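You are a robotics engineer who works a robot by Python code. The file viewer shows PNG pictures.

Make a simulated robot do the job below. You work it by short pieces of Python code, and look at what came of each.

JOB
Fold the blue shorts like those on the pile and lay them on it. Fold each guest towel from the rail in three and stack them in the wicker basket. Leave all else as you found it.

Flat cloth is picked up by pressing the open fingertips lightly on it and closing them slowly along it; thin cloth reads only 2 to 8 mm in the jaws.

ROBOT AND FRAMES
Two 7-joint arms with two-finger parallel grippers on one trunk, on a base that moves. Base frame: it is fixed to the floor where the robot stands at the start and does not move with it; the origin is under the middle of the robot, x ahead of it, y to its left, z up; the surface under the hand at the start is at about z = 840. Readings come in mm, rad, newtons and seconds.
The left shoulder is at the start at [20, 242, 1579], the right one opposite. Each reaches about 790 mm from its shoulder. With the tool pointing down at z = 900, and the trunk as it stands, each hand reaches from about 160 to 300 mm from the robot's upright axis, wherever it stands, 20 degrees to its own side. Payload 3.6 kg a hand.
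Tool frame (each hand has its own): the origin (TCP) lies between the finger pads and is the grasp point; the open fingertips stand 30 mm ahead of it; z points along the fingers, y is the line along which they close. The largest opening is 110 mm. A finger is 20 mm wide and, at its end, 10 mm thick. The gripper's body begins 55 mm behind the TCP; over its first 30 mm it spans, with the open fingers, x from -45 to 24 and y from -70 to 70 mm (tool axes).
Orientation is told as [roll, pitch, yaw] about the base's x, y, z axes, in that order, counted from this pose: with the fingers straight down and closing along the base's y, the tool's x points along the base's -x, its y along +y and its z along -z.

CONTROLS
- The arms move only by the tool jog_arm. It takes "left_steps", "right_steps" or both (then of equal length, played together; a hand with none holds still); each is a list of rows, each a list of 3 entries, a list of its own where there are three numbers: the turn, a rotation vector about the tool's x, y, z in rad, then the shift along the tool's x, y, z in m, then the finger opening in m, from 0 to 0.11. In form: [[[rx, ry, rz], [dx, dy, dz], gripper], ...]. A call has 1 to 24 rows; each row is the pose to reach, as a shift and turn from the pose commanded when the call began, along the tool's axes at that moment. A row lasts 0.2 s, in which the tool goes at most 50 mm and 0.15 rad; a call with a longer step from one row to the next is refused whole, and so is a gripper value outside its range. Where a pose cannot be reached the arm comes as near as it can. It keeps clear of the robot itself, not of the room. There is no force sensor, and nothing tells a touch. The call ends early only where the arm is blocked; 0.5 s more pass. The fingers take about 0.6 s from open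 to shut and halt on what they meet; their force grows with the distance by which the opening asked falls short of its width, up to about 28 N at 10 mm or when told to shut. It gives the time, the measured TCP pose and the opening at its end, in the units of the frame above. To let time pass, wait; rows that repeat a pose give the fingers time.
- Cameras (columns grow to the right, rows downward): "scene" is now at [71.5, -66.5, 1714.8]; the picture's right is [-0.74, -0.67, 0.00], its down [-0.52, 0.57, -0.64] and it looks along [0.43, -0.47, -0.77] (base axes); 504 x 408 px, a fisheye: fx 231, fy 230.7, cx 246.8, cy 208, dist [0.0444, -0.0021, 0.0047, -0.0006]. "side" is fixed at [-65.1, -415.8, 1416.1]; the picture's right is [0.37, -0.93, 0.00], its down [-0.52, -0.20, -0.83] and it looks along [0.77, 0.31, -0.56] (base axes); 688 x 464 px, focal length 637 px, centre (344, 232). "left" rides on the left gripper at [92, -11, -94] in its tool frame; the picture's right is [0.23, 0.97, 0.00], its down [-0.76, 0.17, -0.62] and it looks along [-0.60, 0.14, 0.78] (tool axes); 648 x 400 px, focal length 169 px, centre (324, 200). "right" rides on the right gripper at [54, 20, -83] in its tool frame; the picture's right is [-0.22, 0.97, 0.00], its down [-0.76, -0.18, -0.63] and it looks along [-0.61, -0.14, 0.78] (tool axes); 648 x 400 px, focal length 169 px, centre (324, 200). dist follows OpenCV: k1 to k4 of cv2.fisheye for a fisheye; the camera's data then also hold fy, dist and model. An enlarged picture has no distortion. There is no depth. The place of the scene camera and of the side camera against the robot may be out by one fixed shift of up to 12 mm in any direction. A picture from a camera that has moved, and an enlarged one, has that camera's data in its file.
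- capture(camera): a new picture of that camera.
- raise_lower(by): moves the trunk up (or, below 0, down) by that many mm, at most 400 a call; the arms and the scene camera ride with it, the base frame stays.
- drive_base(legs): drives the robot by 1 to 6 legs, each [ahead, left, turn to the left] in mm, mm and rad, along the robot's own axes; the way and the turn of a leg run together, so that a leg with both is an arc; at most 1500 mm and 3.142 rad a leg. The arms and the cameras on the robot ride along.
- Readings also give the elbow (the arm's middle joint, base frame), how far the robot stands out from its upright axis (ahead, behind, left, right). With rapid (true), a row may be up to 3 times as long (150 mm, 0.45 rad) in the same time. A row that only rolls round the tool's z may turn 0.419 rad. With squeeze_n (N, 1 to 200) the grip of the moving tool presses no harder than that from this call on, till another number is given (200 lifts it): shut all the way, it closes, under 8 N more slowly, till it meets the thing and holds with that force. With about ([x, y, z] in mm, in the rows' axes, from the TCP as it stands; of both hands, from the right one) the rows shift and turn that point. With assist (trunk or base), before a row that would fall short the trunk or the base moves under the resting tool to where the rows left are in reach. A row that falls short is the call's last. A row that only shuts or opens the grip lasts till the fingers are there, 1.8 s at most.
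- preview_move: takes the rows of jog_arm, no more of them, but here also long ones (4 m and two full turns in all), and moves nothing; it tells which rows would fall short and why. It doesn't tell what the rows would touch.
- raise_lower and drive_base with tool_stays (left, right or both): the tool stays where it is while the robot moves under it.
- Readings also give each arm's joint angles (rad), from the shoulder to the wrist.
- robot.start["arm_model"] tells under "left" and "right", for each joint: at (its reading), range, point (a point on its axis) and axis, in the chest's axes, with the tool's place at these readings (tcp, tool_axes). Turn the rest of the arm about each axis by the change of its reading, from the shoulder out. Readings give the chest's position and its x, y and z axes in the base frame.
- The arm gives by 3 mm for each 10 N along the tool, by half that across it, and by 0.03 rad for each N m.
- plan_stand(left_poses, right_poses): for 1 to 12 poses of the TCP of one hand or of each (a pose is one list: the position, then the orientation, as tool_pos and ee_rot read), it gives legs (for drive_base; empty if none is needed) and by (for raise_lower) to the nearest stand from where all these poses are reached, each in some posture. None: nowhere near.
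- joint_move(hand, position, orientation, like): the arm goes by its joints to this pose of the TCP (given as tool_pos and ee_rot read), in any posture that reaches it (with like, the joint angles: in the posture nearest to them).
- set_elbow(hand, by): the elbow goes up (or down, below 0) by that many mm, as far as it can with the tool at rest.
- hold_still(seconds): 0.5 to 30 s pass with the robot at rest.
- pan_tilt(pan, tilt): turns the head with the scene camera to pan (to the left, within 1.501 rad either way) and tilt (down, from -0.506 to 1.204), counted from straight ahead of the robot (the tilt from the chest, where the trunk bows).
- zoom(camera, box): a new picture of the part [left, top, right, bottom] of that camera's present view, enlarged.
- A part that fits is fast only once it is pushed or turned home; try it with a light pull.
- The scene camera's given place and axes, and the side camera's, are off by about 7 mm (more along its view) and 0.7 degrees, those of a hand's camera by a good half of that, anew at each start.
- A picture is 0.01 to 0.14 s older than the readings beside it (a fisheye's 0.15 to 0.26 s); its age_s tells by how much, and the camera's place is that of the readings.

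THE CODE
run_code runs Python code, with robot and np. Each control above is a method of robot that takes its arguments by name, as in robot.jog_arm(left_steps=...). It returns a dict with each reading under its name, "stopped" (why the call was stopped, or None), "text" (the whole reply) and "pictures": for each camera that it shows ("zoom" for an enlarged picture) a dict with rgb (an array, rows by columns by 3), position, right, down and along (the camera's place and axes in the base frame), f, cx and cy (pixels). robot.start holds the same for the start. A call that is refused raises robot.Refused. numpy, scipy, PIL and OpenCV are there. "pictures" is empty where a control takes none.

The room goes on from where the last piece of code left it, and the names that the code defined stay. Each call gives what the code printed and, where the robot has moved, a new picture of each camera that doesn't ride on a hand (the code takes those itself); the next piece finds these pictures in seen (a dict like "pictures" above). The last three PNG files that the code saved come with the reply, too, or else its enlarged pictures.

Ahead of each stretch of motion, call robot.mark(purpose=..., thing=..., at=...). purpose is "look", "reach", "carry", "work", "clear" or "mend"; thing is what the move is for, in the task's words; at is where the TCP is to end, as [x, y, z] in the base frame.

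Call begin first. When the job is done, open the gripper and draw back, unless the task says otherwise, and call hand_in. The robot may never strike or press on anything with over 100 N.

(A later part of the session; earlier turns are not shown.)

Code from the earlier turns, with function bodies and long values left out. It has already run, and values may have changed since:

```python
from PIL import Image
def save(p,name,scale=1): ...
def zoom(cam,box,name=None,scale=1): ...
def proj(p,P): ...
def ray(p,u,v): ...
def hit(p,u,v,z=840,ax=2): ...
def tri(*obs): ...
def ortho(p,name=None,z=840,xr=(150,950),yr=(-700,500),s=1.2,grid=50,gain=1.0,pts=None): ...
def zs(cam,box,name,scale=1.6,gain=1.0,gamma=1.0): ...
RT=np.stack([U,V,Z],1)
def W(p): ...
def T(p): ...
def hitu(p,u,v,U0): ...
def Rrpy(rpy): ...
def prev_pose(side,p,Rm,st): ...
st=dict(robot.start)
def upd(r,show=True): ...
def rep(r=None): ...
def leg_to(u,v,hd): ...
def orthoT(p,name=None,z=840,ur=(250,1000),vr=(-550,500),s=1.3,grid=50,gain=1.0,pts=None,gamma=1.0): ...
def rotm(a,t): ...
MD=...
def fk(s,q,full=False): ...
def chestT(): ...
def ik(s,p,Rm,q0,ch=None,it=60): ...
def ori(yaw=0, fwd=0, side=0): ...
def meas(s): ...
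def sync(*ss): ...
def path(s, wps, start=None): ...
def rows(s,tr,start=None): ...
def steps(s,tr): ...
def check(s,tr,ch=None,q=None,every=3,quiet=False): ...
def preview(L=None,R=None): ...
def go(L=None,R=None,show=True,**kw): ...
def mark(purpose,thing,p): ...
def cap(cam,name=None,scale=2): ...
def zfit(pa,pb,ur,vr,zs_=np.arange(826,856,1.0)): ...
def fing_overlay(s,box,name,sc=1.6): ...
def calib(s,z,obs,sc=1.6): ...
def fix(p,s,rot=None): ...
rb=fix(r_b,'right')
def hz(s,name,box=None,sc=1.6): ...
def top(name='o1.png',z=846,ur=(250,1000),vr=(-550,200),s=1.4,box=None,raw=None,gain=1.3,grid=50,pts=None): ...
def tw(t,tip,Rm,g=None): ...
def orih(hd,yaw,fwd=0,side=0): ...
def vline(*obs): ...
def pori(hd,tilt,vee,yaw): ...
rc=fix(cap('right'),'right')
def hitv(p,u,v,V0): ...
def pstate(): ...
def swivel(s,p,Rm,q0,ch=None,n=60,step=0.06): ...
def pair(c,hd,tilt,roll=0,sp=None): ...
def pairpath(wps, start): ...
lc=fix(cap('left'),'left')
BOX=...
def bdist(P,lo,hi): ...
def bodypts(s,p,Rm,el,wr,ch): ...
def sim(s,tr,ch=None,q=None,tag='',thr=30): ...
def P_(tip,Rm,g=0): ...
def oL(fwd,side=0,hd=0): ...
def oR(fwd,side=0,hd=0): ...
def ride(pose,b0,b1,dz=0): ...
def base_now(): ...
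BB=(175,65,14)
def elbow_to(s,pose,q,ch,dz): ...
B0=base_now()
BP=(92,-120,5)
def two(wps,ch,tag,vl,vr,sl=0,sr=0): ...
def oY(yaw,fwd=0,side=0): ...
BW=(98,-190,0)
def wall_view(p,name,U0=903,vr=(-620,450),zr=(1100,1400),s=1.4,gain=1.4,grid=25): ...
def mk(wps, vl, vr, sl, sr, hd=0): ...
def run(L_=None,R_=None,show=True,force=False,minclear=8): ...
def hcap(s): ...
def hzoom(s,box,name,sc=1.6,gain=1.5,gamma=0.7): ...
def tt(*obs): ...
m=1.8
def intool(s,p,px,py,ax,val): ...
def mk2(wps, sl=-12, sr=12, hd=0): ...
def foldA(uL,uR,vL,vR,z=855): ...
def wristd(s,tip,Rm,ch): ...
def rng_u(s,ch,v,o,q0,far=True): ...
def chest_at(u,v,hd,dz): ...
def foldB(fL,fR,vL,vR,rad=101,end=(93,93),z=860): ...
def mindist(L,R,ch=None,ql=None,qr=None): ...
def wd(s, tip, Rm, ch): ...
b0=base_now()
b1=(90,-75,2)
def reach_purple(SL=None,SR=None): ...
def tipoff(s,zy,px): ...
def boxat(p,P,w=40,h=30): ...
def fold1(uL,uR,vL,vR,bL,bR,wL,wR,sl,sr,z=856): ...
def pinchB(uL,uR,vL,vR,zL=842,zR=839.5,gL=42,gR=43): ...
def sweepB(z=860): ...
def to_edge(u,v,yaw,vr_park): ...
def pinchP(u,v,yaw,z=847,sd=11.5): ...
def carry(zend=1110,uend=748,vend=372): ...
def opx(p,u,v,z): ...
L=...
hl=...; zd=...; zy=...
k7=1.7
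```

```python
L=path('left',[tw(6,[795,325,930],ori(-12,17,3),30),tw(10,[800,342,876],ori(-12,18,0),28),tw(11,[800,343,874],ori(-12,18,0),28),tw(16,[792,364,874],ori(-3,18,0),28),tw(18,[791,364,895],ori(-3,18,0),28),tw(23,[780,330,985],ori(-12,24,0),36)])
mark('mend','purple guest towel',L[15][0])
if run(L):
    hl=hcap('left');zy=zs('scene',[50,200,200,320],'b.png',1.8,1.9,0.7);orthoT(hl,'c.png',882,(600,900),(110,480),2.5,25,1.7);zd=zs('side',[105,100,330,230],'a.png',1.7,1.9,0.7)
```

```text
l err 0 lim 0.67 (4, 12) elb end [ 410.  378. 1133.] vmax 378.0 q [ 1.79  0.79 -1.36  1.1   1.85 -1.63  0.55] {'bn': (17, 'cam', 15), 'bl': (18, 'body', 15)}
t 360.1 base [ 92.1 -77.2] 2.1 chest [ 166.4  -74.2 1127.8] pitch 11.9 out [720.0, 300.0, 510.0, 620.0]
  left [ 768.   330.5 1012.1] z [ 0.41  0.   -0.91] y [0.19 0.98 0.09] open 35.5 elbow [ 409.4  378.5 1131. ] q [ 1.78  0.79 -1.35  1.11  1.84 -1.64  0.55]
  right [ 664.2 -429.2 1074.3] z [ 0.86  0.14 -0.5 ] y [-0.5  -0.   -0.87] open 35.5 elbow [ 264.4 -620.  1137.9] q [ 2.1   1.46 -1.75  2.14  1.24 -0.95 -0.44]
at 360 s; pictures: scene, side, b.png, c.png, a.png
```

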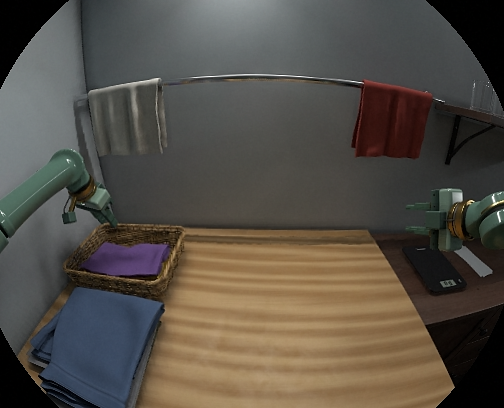

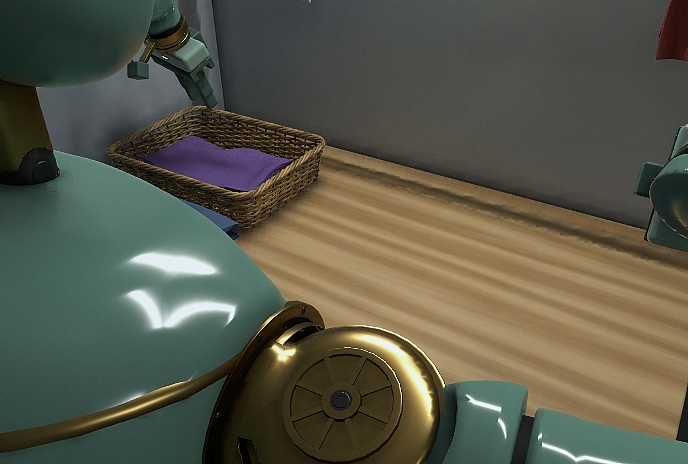

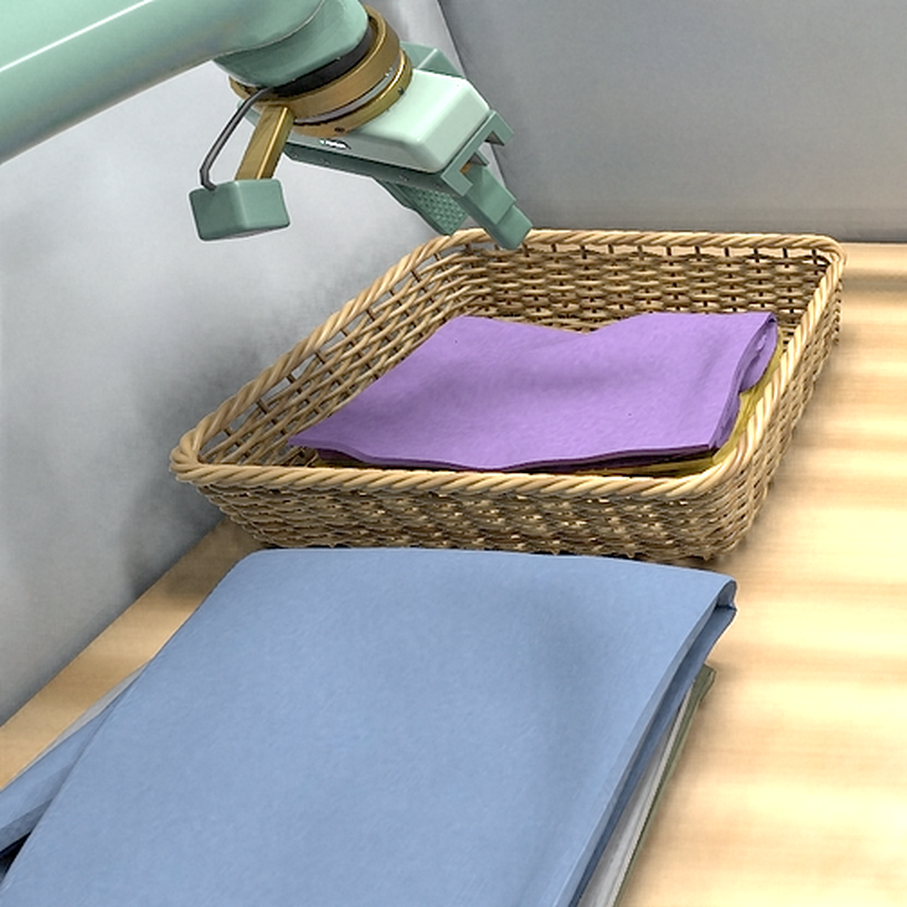

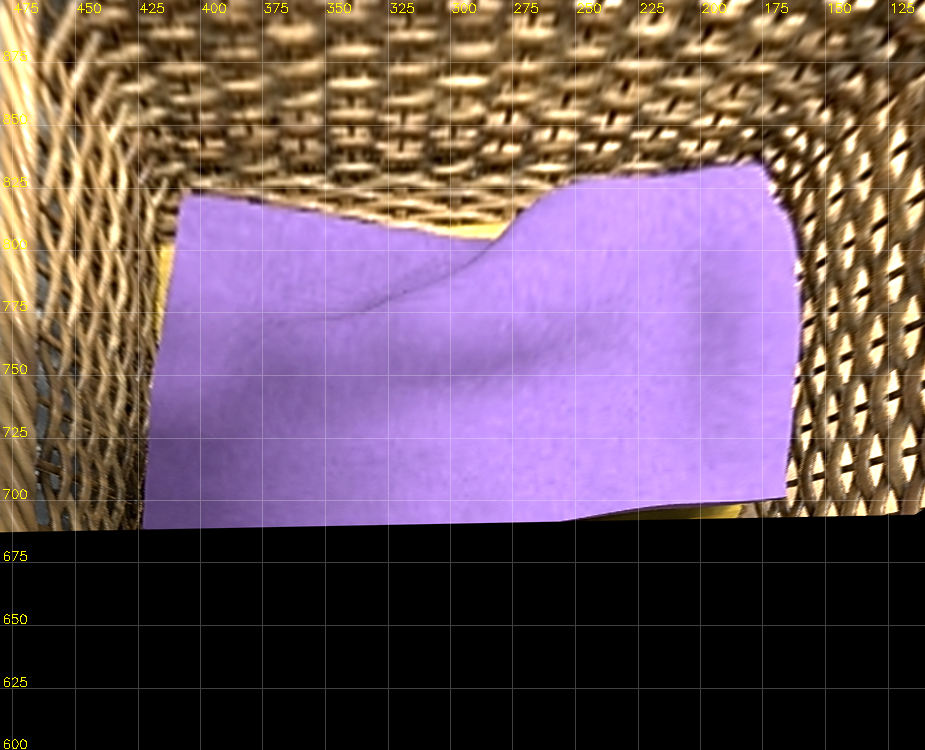

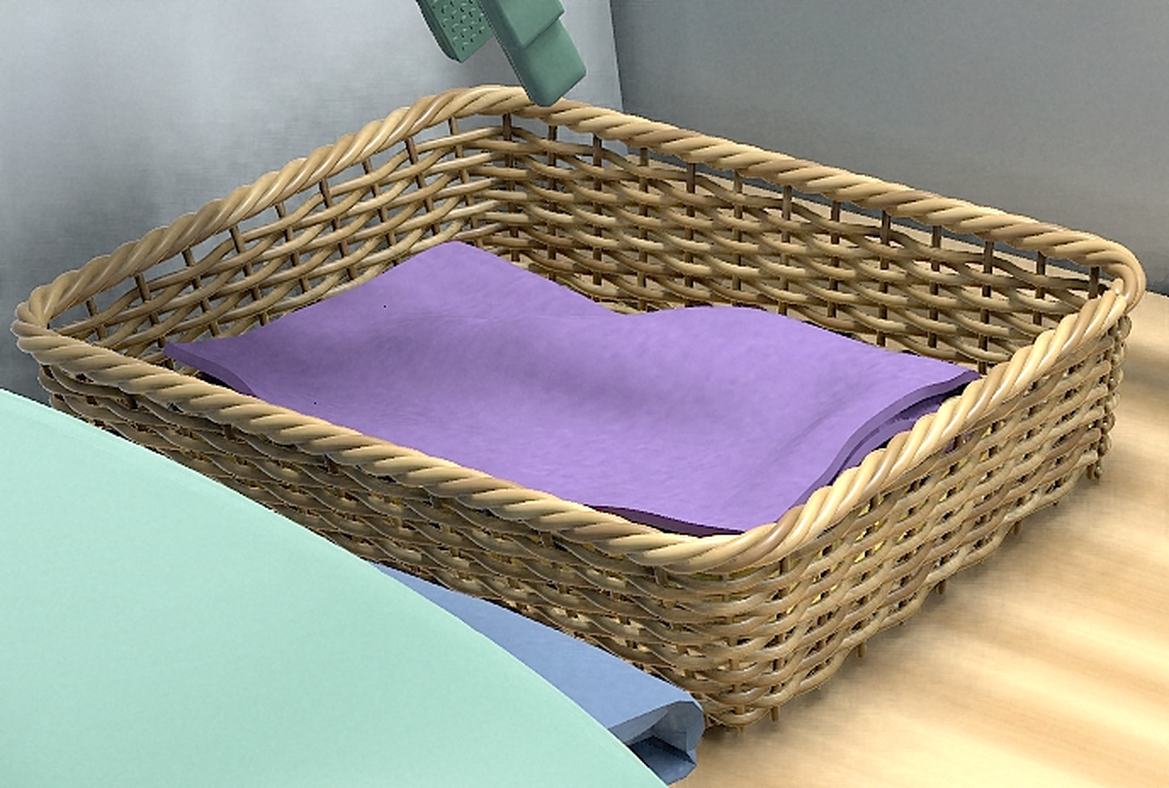

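```python
names=['st','upd','rep','sync','leg_to','base_now','mark','path','tw','P_','ori','oL','oR','mk2','run','go','preview','sim','check','ik','chest_at','chestT','ride','wd','mindist','steps','fold1','pinchB','foldB','sweepB','to_edge','pinchP','carry','cap','hcap','hz','hzoom','zs','top','orthoT','boxat','opx','tt','tipoff','intool','hit','hitu','hitv','proj','W','T']
c=cap('scene','a.png',2); s_=cap('side','b.png',1.6)
print(base_now(), chestT())
print({k_:v for k_,v in st.items() if k_ not in ('text','pictures')})
```

```text
(np.float64(92.12902700293914), np.float64(-77.22157977852895), np.float64(2.0588444428123793)) (array([ 166.43802517,  -74.17973967, 1127.8       ]), array([[ 0.97795107, -0.03435817,  0.20584548],
       [ 0.03362299,  0.99942174,  0.00699201],
       [-0.206     ,  0.        ,  0.9786    ]]))
{'stopped': None, 'clock': 360.1, 'left_tool_pos': [811.8, 199.9, 1012.1], 'left_ee_rot': [0.096, -0.41, -0.395], 'left_opening': 35.5, 'left_joint angles': [1.78, 0.791, -1.347, 1.108, 1.845, -1.635, 0.553], 'left_elbow': [466.0, 306.1, 1131.0], 'right_tool_pos': [584.7, -532.4, 1074.3], 'right_ee_rot': [-1.05, -0.066, 1.525], 'right_opening': 35.5, 'right_joint angles': [2.096, 1.464, -1.751, 2.138, 1.243, -0.948, -0.438], 'right_elbow': [159.0, -655.0, 1137.9], 'trunk travel left (down, up)': [-241.0, 522.0], 'robot x, y, heading': [78.2, -91.3, -0.129], 'stands out': [720.0, 300.0, 510.0, 620.0], 'chest position': [152.0, -100.5, 1127.8], 'chest axes': [[0.9702, -0.1274, -0.206], [0.1302, 0.9915, 0.0], [0.2042, -0.0269, 0.9786]], 'head pan, tilt': [0.0, 0.501], 'arm_model': {'left': {'at': [0.344, -0.11589, -0.79744, 1.27147, 0.79325, -1.93889, 1.42803], 'range': [[-1.15192, 2.96706], [-0.40143, 2.56563], [-2.56563, 2.56563], [0.03491, 2.51327],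 [-2.86234, 2.86234], [-2.86234, 2.86234], [-3.00197, 3.00197]], 'point': [[19.6, 174.0, 0.2], [19.6, 242.1, 0.2], [50.9, 231.2, -87.3], [142.5, 185.2, -282.3], [211.0, 122.3, -308.9], [348.2, -17.4, -304.1], [348.5, -17.4, -359.1]], 'axis': [[0.0, -1.0, 0.0002], [0.9413, 0.0001, 0.3376], [-0.3353, 0.1159, 0.9349], [-0.7008, -0.6939, -0.1653], [-0.7005, 0.7133, -0.0243], [-0.8593, -0.1257, 0.4958], [-0.0053, 0.0015, 1.0]], 'slides': [False, False, False, False, False, False, False], 'tcp': [349.2, -17.6, -494.1], 'tool_axes': [[-1.0, -0.0038, -0.0053], [-0.0038, 1.0, -0.0015], [0.0053, -0.0015, -1.0]]}, 'right': {'at': [0.27786, 0.91909, -0.6545, 1.383, 1.38562, -1.44234, 0.64525], 'range': [[-1.15192, 2.96706], [-0.40143, 2.56563], [-2.56563, 2.56563], [0.03491, 2.51327], [-2.86234, 2.86234], [-2.86234, 2.86234], [-3.00197, 3.00197]], 'point': [[19.6, -173.3, 0.3], [19.6, -241.4, 0.3], [35.1, -315.8, -54.3], [97.6, -478.7, -188.8], [181.5, -483.7, -236.6], [359.9, -441.8, -305.6], [359.6, -441.9, -360.6]], 'axis': [[0.0, -1.0, 0.0002], [-0.9615, -0.0001, -0.2746], [0.1666, -0.7952, -0.5831], [0.4121, -0.481, 0.7738], [0.9111, 0.2142, -0.3521], [0.5184, -0.6931, -0.5009], [-0.0056, -0.0032, -1.0]], 'slides': [False, False, False, False, False, False, False], 'tcp': [358.9, -442.4, -495.6], 'tool_axes': [[-1.0, -0.0005, 0.0056], [-0.0006, 1.0, -0.0032], [-0.0056, -0.0032, -1.0]]}}, "left joints allow a turn about the tool's z of": [3.491, -2.443], "right joints allow a turn about the tool's z of": [3.316, -2.443], 'stopped in leg 1': "the robot was blocked (the scanner: something stands in the base's way); the commanded pose is now the measured one", 'left hand out of reach, approached as far as the arm can': 'row 1'}
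at 360 s; pictures: a.png, b.png
```

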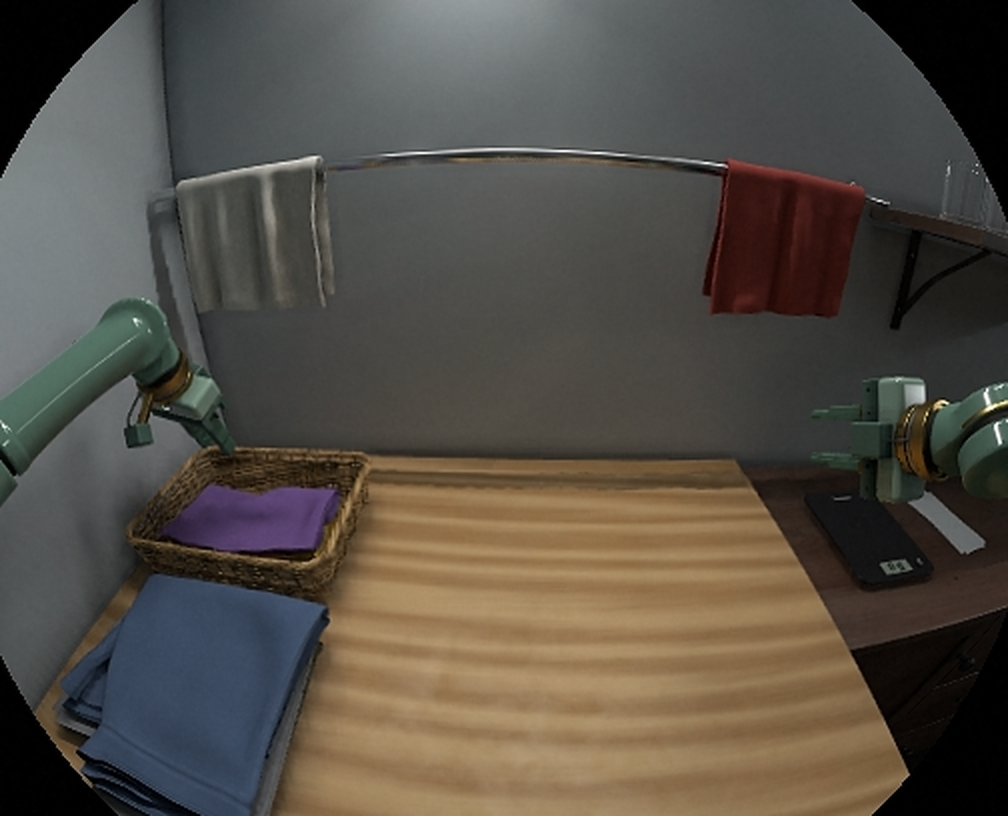

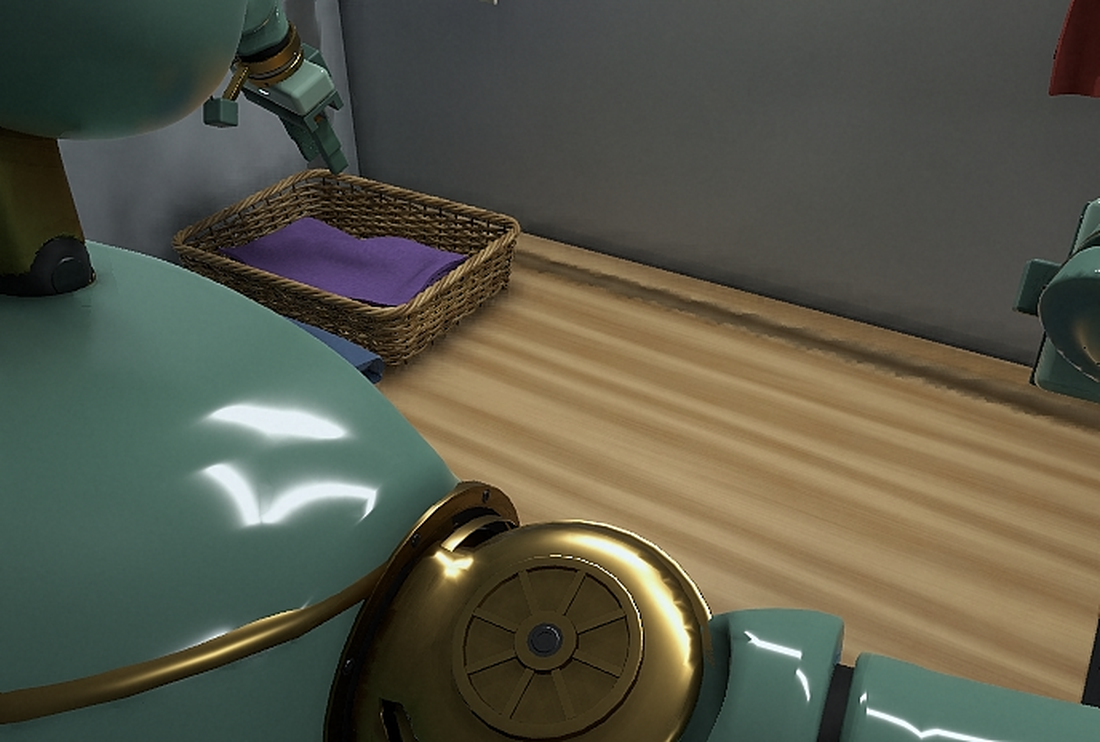

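```python
print(BOX)
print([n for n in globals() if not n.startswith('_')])
zc=zs('scene',[70,65,190,175],'a.png',1.8,1.5,0.8)
print(zc['rgb'].shape)
print(robot.start.get('text','')[:1500])
```

```text
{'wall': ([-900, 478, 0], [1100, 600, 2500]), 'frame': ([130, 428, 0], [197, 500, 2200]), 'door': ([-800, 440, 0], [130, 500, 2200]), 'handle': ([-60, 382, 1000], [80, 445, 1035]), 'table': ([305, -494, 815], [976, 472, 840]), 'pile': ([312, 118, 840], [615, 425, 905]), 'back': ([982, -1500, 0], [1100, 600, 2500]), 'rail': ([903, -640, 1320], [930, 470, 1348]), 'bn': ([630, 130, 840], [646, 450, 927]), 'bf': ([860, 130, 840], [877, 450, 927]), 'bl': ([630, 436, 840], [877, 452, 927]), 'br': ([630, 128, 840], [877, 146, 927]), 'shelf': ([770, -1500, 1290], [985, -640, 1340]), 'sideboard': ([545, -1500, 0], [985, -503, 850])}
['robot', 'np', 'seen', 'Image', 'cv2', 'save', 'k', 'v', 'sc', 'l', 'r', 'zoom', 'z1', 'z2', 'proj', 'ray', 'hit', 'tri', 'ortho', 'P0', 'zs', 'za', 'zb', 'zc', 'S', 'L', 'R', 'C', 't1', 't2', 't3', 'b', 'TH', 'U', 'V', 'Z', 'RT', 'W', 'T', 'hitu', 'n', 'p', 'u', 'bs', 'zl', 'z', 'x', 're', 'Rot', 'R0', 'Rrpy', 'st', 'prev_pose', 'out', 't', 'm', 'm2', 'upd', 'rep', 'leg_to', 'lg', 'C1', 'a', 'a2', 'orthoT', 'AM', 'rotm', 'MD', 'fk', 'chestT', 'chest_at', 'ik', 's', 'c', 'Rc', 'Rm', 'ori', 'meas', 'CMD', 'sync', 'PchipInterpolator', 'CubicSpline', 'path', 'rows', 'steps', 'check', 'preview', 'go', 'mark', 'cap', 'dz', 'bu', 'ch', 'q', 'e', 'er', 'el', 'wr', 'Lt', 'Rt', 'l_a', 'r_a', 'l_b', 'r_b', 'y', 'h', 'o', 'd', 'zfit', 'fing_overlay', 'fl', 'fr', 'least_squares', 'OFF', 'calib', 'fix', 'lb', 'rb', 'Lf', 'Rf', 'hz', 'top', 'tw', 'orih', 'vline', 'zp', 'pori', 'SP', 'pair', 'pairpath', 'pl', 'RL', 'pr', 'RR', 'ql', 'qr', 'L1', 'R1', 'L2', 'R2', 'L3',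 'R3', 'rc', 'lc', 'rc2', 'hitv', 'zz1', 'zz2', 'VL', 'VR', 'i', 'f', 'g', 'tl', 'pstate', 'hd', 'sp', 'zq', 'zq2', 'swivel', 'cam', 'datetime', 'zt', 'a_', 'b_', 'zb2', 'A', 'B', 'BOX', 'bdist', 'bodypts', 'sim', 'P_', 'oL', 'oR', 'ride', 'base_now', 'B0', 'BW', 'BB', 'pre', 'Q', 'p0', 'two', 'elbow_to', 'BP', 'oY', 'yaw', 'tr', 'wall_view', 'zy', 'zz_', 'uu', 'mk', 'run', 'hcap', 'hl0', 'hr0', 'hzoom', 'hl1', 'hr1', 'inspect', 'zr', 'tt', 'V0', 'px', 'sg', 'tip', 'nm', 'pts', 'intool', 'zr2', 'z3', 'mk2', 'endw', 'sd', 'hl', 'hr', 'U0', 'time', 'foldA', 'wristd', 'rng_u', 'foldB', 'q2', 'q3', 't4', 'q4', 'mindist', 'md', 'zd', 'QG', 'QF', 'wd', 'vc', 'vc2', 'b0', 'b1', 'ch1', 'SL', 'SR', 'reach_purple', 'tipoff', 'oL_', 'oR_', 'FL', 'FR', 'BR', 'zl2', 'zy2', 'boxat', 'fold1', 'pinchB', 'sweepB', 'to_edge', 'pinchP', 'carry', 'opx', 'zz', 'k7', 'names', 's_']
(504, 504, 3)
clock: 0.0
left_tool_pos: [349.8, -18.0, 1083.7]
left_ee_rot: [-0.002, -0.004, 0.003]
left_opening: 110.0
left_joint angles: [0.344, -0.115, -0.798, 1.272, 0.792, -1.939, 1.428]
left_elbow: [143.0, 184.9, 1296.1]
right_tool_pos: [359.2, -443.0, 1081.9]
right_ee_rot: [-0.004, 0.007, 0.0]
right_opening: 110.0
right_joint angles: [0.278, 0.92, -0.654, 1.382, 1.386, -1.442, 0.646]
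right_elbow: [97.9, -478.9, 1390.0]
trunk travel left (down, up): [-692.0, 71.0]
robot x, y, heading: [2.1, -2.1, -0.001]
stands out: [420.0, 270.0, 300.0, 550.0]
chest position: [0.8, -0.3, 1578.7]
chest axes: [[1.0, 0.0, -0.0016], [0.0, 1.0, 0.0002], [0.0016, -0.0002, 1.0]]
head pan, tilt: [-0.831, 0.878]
at 360 s; pictures: a.png
```

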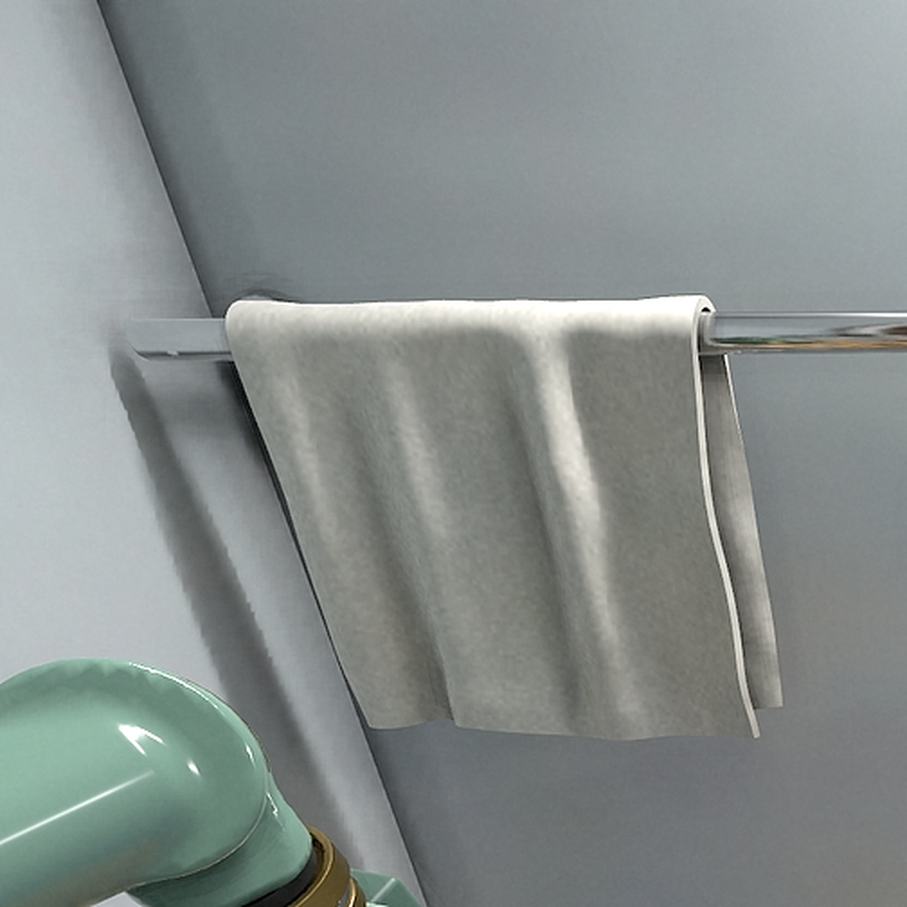

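```python
for U0 in (900,908,916):
    print(U0,[hitu(zc,x/1.8,y/1.8,U0) for x,y in ((370,727),(757,738),(228,312),(700,312))])
print('back',hitu(zc,781/1.8,707/1.8,935))
hr=hcap('right');save(hr,'b.png',1.6)
print(BW,BB,BP,B0,b0,b1)
zsd=zs('side',[270,0,350,40],'c.png',1.6,1.3,0.8)
```

```text
900 [array([ 900. ,  402.6, 1143.9]), array([ 900. ,  186.3, 1139.8]), array([ 900. ,  399.9, 1338. ]), array([ 900. ,  175.6, 1337.5])]
908 [array([ 908. ,  408.9, 1141.8]), array([ 908. ,  189.8, 1137.6]), array([ 908. ,  406.3, 1338.6]), array([ 908. ,  178.9, 1338.1])]
916 [array([ 916. ,  415.3, 1139.8]), array([ 916. ,  193.2, 1135.5]), array([ 916. ,  412.6, 1339.1]), array([ 916. ,  182.2, 1338.6])]
back [ 935.   184.1 1148.5]
(98, -190, 0) (175, 65, 14) (92, -120, 5) (np.float64(50.03433528605555), np.float64(-40.53511184741664), np.float64(18.731916281119336)) (np.float64(94.22924610609633), np.float64(-172.67208569504433), np.float64(-4.816649098757499)) (90, -75, 2)
at 360 s; pictures: b.png, c.png
```

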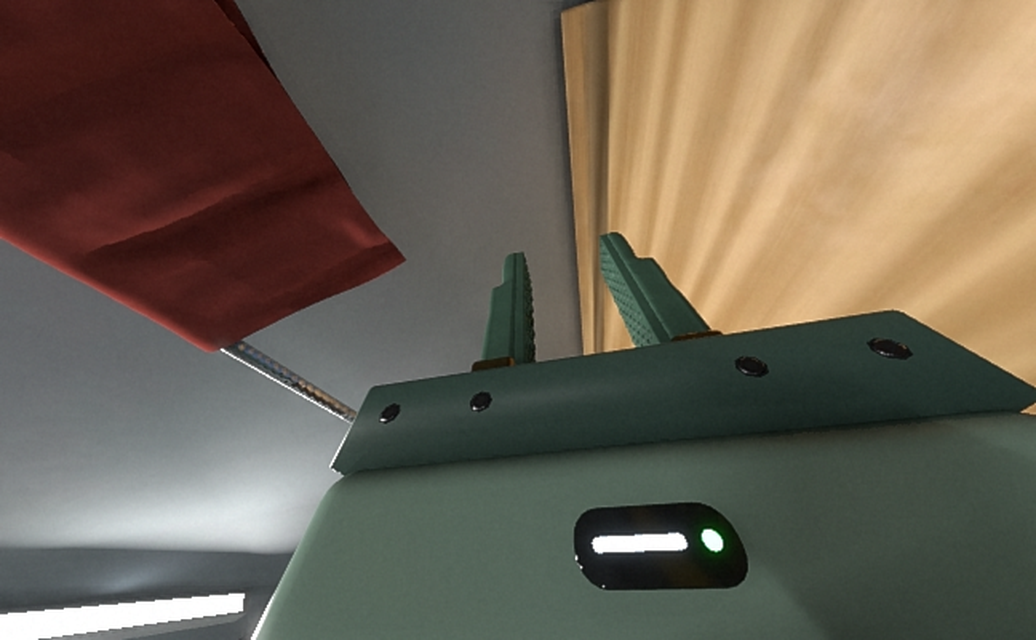

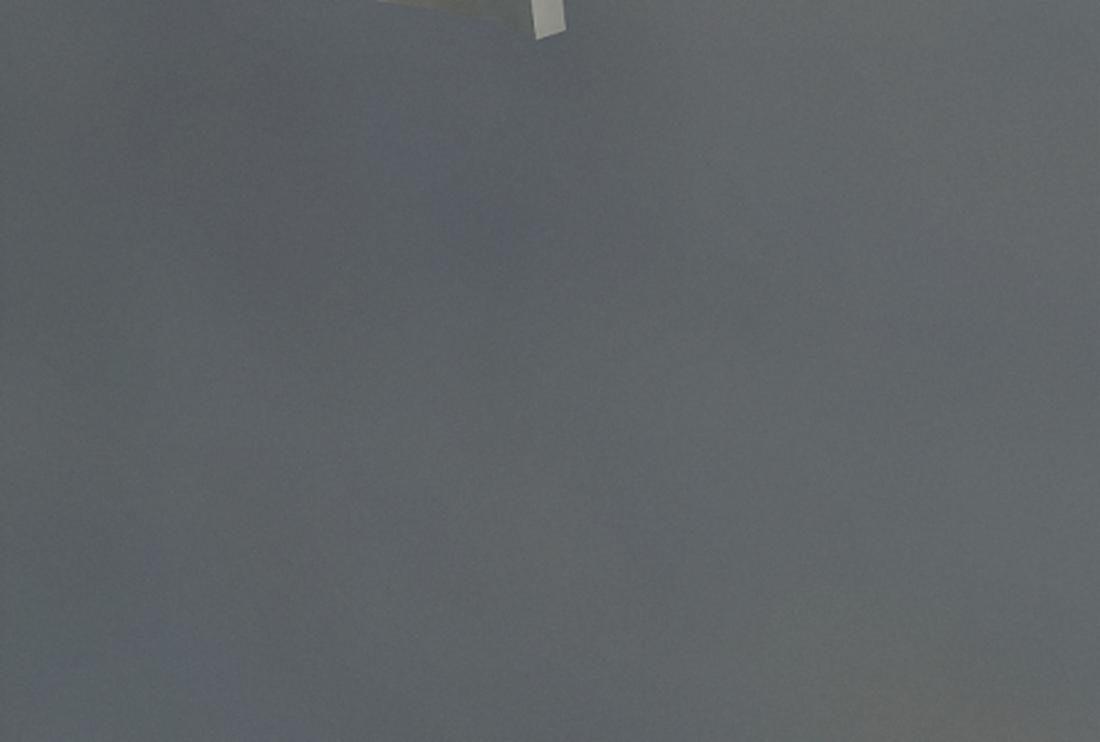

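```python
print(tt((zc,757/1.8,738/1.8),(zsd,550/1.6,35/1.6)))
for dz,u0 in ((-450,110),(-450,125),(-450,135),(-410,150),(-372,175),(-500,100)):
    best=None
    for v0 in range(0,101,10):
        for h in range(-4,22,2):
            ch=chest_at(u0,v0,h,dz)
            a=wd('left',[921,393,1162],oL(127,22),ch);b=wd('right',[921,205,1158],oR(127,20),ch)
            sv=(ch[0]+ch[1]@MD['left']['pt'][1])[1]
            if sv<=310 and (best is None or max(a,b)<best[0]): best=(max(a,b),a,b,v0,h,sv)
    print(dz,u0,np.round(best))
```

```text
(array([ 916.9,  193.8, 1138.7]), [3.3, 3.3])
-450 110 [603. 603. 600.  50.  10. 305.]
-450 125 [588. 588. 587.  50.  10. 305.]
-450 135 [579. 578. 579.  50.  10. 305.]
-410 150 [587. 585. 587.  50.  10. 302.]
-372 175 [588. 583. 588.  50.  10. 300.]
-500 100 [587. 587. 583.  50.  10. 309.]
at 360 s; pictures: none, as the robot has not moved
```

```python
pics={}
for n,v_ in list(globals().items()):
    if isinstance(v_,dict) and 'rgb' in v_ and 'position' in v_: pics[n]=v_
for n,p in pics.items():
    H,Wd=p['rgb'].shape[:2]
    uv=proj(p,W([260,-100,880]))
    print(n,(Wd,H),T(p['position']),(RT.T@np.array(p['along'])).round(2),round(p['f']),uv.round(), 'VIS' if 0<uv[0]<Wd and 0<uv[1]<H else '')
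```

```text
sc (504, 408) [ 311.2 -163.6 1298.3] [ 0.88  0.03 -0.48] 231 [198. 498.] 
z1 (688, 464) [   4.1 -420.8 1416.1] [ 0.71  0.43 -0.56] 1408 [434. 665.] 
z2 (648, 400) [ 258.4   13.7 1175.9] [ 0.57  0.24 -0.78] 398 [ -36. -186.] 
za (688, 464) [   4.1 -420.8 1416.1] [ 0.71  0.43 -0.56] 2689 [828. 847.] 
zb (504, 504) [ 309.5 -189.7 1297.4] [ 0.87 -0.07 -0.48] 374 [ 462. 1072.] 
zc (504, 504) [ 306.4  -69.2 1297.5] [ 0.88  0.03 -0.48] 610 [ 769. 2055.] 
C (504, 408) [  81.4  -53.9 1714.8] [ 0.5  -0.39 -0.77] 231 [226. 322.] VIS
t1 (504, 504) [  81.4  -53.9 1714.8] [ 0.5  -0.39 -0.77] 422 [694. 564.] 
p (648, 400) [ 783.9 -138.3 1079.9] [0.4  0.82 0.41] 347 [-2.07512574e+10  1.72098939e+11] 
bs (504, 504) [  81.4  -53.9 1714.8] [ 0.5  -0.39 -0.77] 626 [751. 350.] 
zl (648, 400) [ 646.3  187.  1097.4] [ 0.7   0.14 -0.7 ] 452 [-1.30751132e+11 -1.86413854e+11] 
C1 (504, 408) [ 145.9 -179.6 1726.4] [ 0.73  0.   -0.68] 231 [223. 369.] VIS
a2 (504, 504) [ 145.9 -179.6 1726.4] [ 0.73  0.   -0.68] 563 [157. 469.] VIS
c (504, 408) [ 306.4  -69.2 1297.5] [ 0.88  0.03 -0.48] 231 [269. 499.] 
l_a (648, 400) [ 257.3   28.2 1169.7] [ 0.57  0.24 -0.78] 169 [223.  14.] VIS
r_a (648, 400) [ 377.6 -359.5 1157.2] [ 0.62 -0.05 -0.78] 169 [ 649. -158.] 
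l_b (648, 400) [339.1 113.9 989.9] [ 0.14 -0.61 -0.78] 169 [220. 267.] VIS
r_b (648, 400) [ 434.2 -470.9  981.5] [ 0.13  0.62 -0.77] 169 [473. 310.] VIS
fl (648, 400) [339.1 113.9 989.9] [ 0.14 -0.61 -0.78] 752 [-97. 543.] 
fr (648, 400) [ 434.2 -470.9  981.5] [ 0.13  0.62 -0.77] 677 [958. 841.] 
lb (648, 400) [337.9 107.1 986.8] [ 0.14 -0.61 -0.78] 169 [219. 267.] VIS
rb (648, 400) [ 437.6 -469.8  980.9] [ 0.13  0.62 -0.77] 169 [476. 310.] VIS
Lf (648, 400) [ 265.3   13.7 1172.9] [ 0.57  0.24 -0.78] 169 [236.  13.] VIS
Rf (648, 400) [ 373.  -369.5 1164.8] [ 0.62 -0.04 -0.78] 169 [ 638. -133.] 
zp (504, 504) [ 309.7 -189.4 1298.1] [ 0.87 -0.07 -0.48] 635 [ 278. 2236.] 
rc (648, 400) [ 624.  -506.5 1030.2] [ 0.16  0.59 -0.79] 169 [587. 247.] VIS
lc (648, 400) [ 255.3  372.4 1044.6] [ 0.29 -0.68 -0.67] 169 [268. 279.] VIS
rc2 (648, 400) [ 359.1 -414.6  978.7] [ 0.79 -0.19 -0.58] 169 [ 4.11342772e+10 -3.90704444e+10] 
zz1 (648, 400) [ 691.8 -356.3 1018.4] [-0.66  0.03 -0.75] 797 [-663.  722.] 
zz2 (648, 400) [ 358.3 -411.2  979.3] [ 0.79 -0.19 -0.58] 967 [ 2.32123894e+11 -2.22263741e+11] 
zq (504, 504) [ 306.   -69.3 1298.2] [ 0.88  0.03 -0.48] 950 [ 982. 2316.] 
zq2 (648, 400) [ 646.  -327.3 1428.3] [-0.72 -0.19 -0.67] 797 [-429. -244.] 
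zt (504, 504) [ 305.8  -69.4 1297.5] [ 0.88  0.03 -0.48] 356 [290. 852.] 
zb2 (504, 504) [ 145.8   17.2 1500.9] [ 0.47  0.34 -0.81] 890 [ 378. 1036.] 
zy (504, 504) [ 306.4  -69.2 1297.5] [ 0.88  0.03 -0.48] 509 [ 702. 1334.] 
hl0 (648, 400) [ 598.7  -27.3 1146.3] [ 0.69 -0.71 -0.16] 169 [-6.70301748e+10  2.04389225e+10] 
hr0 (648, 400) [ 610.8 -382.4 1162.1] [ 0.68  0.72 -0.16] 169 [7954. 4589.] 
hl1 (648, 400) [ 800.5  -21.6 1014.9] [ 0.4  -0.76  0.52] 169 [3.25012014e+10 8.08701122e+10] 
hr1 (648, 400) [ 787.3 -391.3 1052.2] [0.4  0.76 0.51] 169 [-2.05673820e+10  1.03261343e+11] 
zr (648, 400) [ 842.7 -160.6 1103.5] [0.37 0.82 0.43] 502 [-4.84449997e+10  2.81712703e+11] 
zr2 (648, 400) [ 836.3 -410.5 1111.8] [0.42 0.76 0.49] 846 [-5.66208111e+10  5.76031743e+11] 
z3 (688, 464) [   4.1 -420.8 1416.1] [ 0.71  0.43 -0.56] 6265 [-922. 4628.] 
sd (688, 464) [   4.1 -420.8 1416.1] [ 0.71  0.43 -0.56] 637 [196. 471.] 
hl (648, 400) [ 650.6  338.  1058.3] [ 0.89  0.02 -0.46] 169 [-7.28338983e+10 -5.82156597e+10] 
hr (648, 400) [ 595.7 -508.2 1122.3] [ 0.67  0.71 -0.22] 169 [975. 665.] 
zd (688, 464) [   4.1 -420.8 1416.1] [ 0.71  0.43 -0.56] 1949 [ 279. 1167.] 
zl2 (648, 400) [ 846.6  231.1 1076.8] [ 0.43 -0.75  0.5 ] 1042 [9.06276893e+10 7.18149205e+11] 
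zy2 (504, 504) [ 306.5  -69.  1297.6] [ 0.88  0.03 -0.48] 1880 [1219. 5353.] 
s_ (688, 464) [   4.1 -420.8 1416.1] [ 0.71  0.43 -0.56] 637 [196. 471.] 
zsd (688, 464) [   4.1 -420.8 1416.1] [ 0.71  0.43 -0.56] 5482 [-635. 4050.]
at 360 s; pictures: none, as the robot has not moved
```

```python
from PIL import ImageDraw
def ov(p,name,V0,sc=1.7):
    im=Image.fromarray((np.clip(np.asarray(p['rgb'])/255*1.5,0,1)**0.7*255).astype(np.uint8)).resize((int(648*sc),int(400*sc)),Image.LANCZOS);d=ImageDraw.Draw(im)
    for u_ in (200,250,300):
        pts=[tuple(proj(p,W([u_,V0,z_]))*sc) for z_ in range(700,961,20)];d.line(pts,fill=(255,0,0),width=1);d.text(pts[0],str(u_),fill=(255,255,0))
    for z_ in (760,840,905):
        pts=[tuple(proj(p,W([u_,V0,z_]))*sc) for u_ in range(150,321,10)];d.line(pts,fill=(0,255,255),width=1);d.text(pts[0],str(z_),fill=(255,255,0))
    im.save(name)
ov(rc,'a.png',-180);ov(lc,'b.png',-75);ov(rb,'c.png',-185)
```

```text
at 360 s; pictures: a.png, b.png, c.png
```

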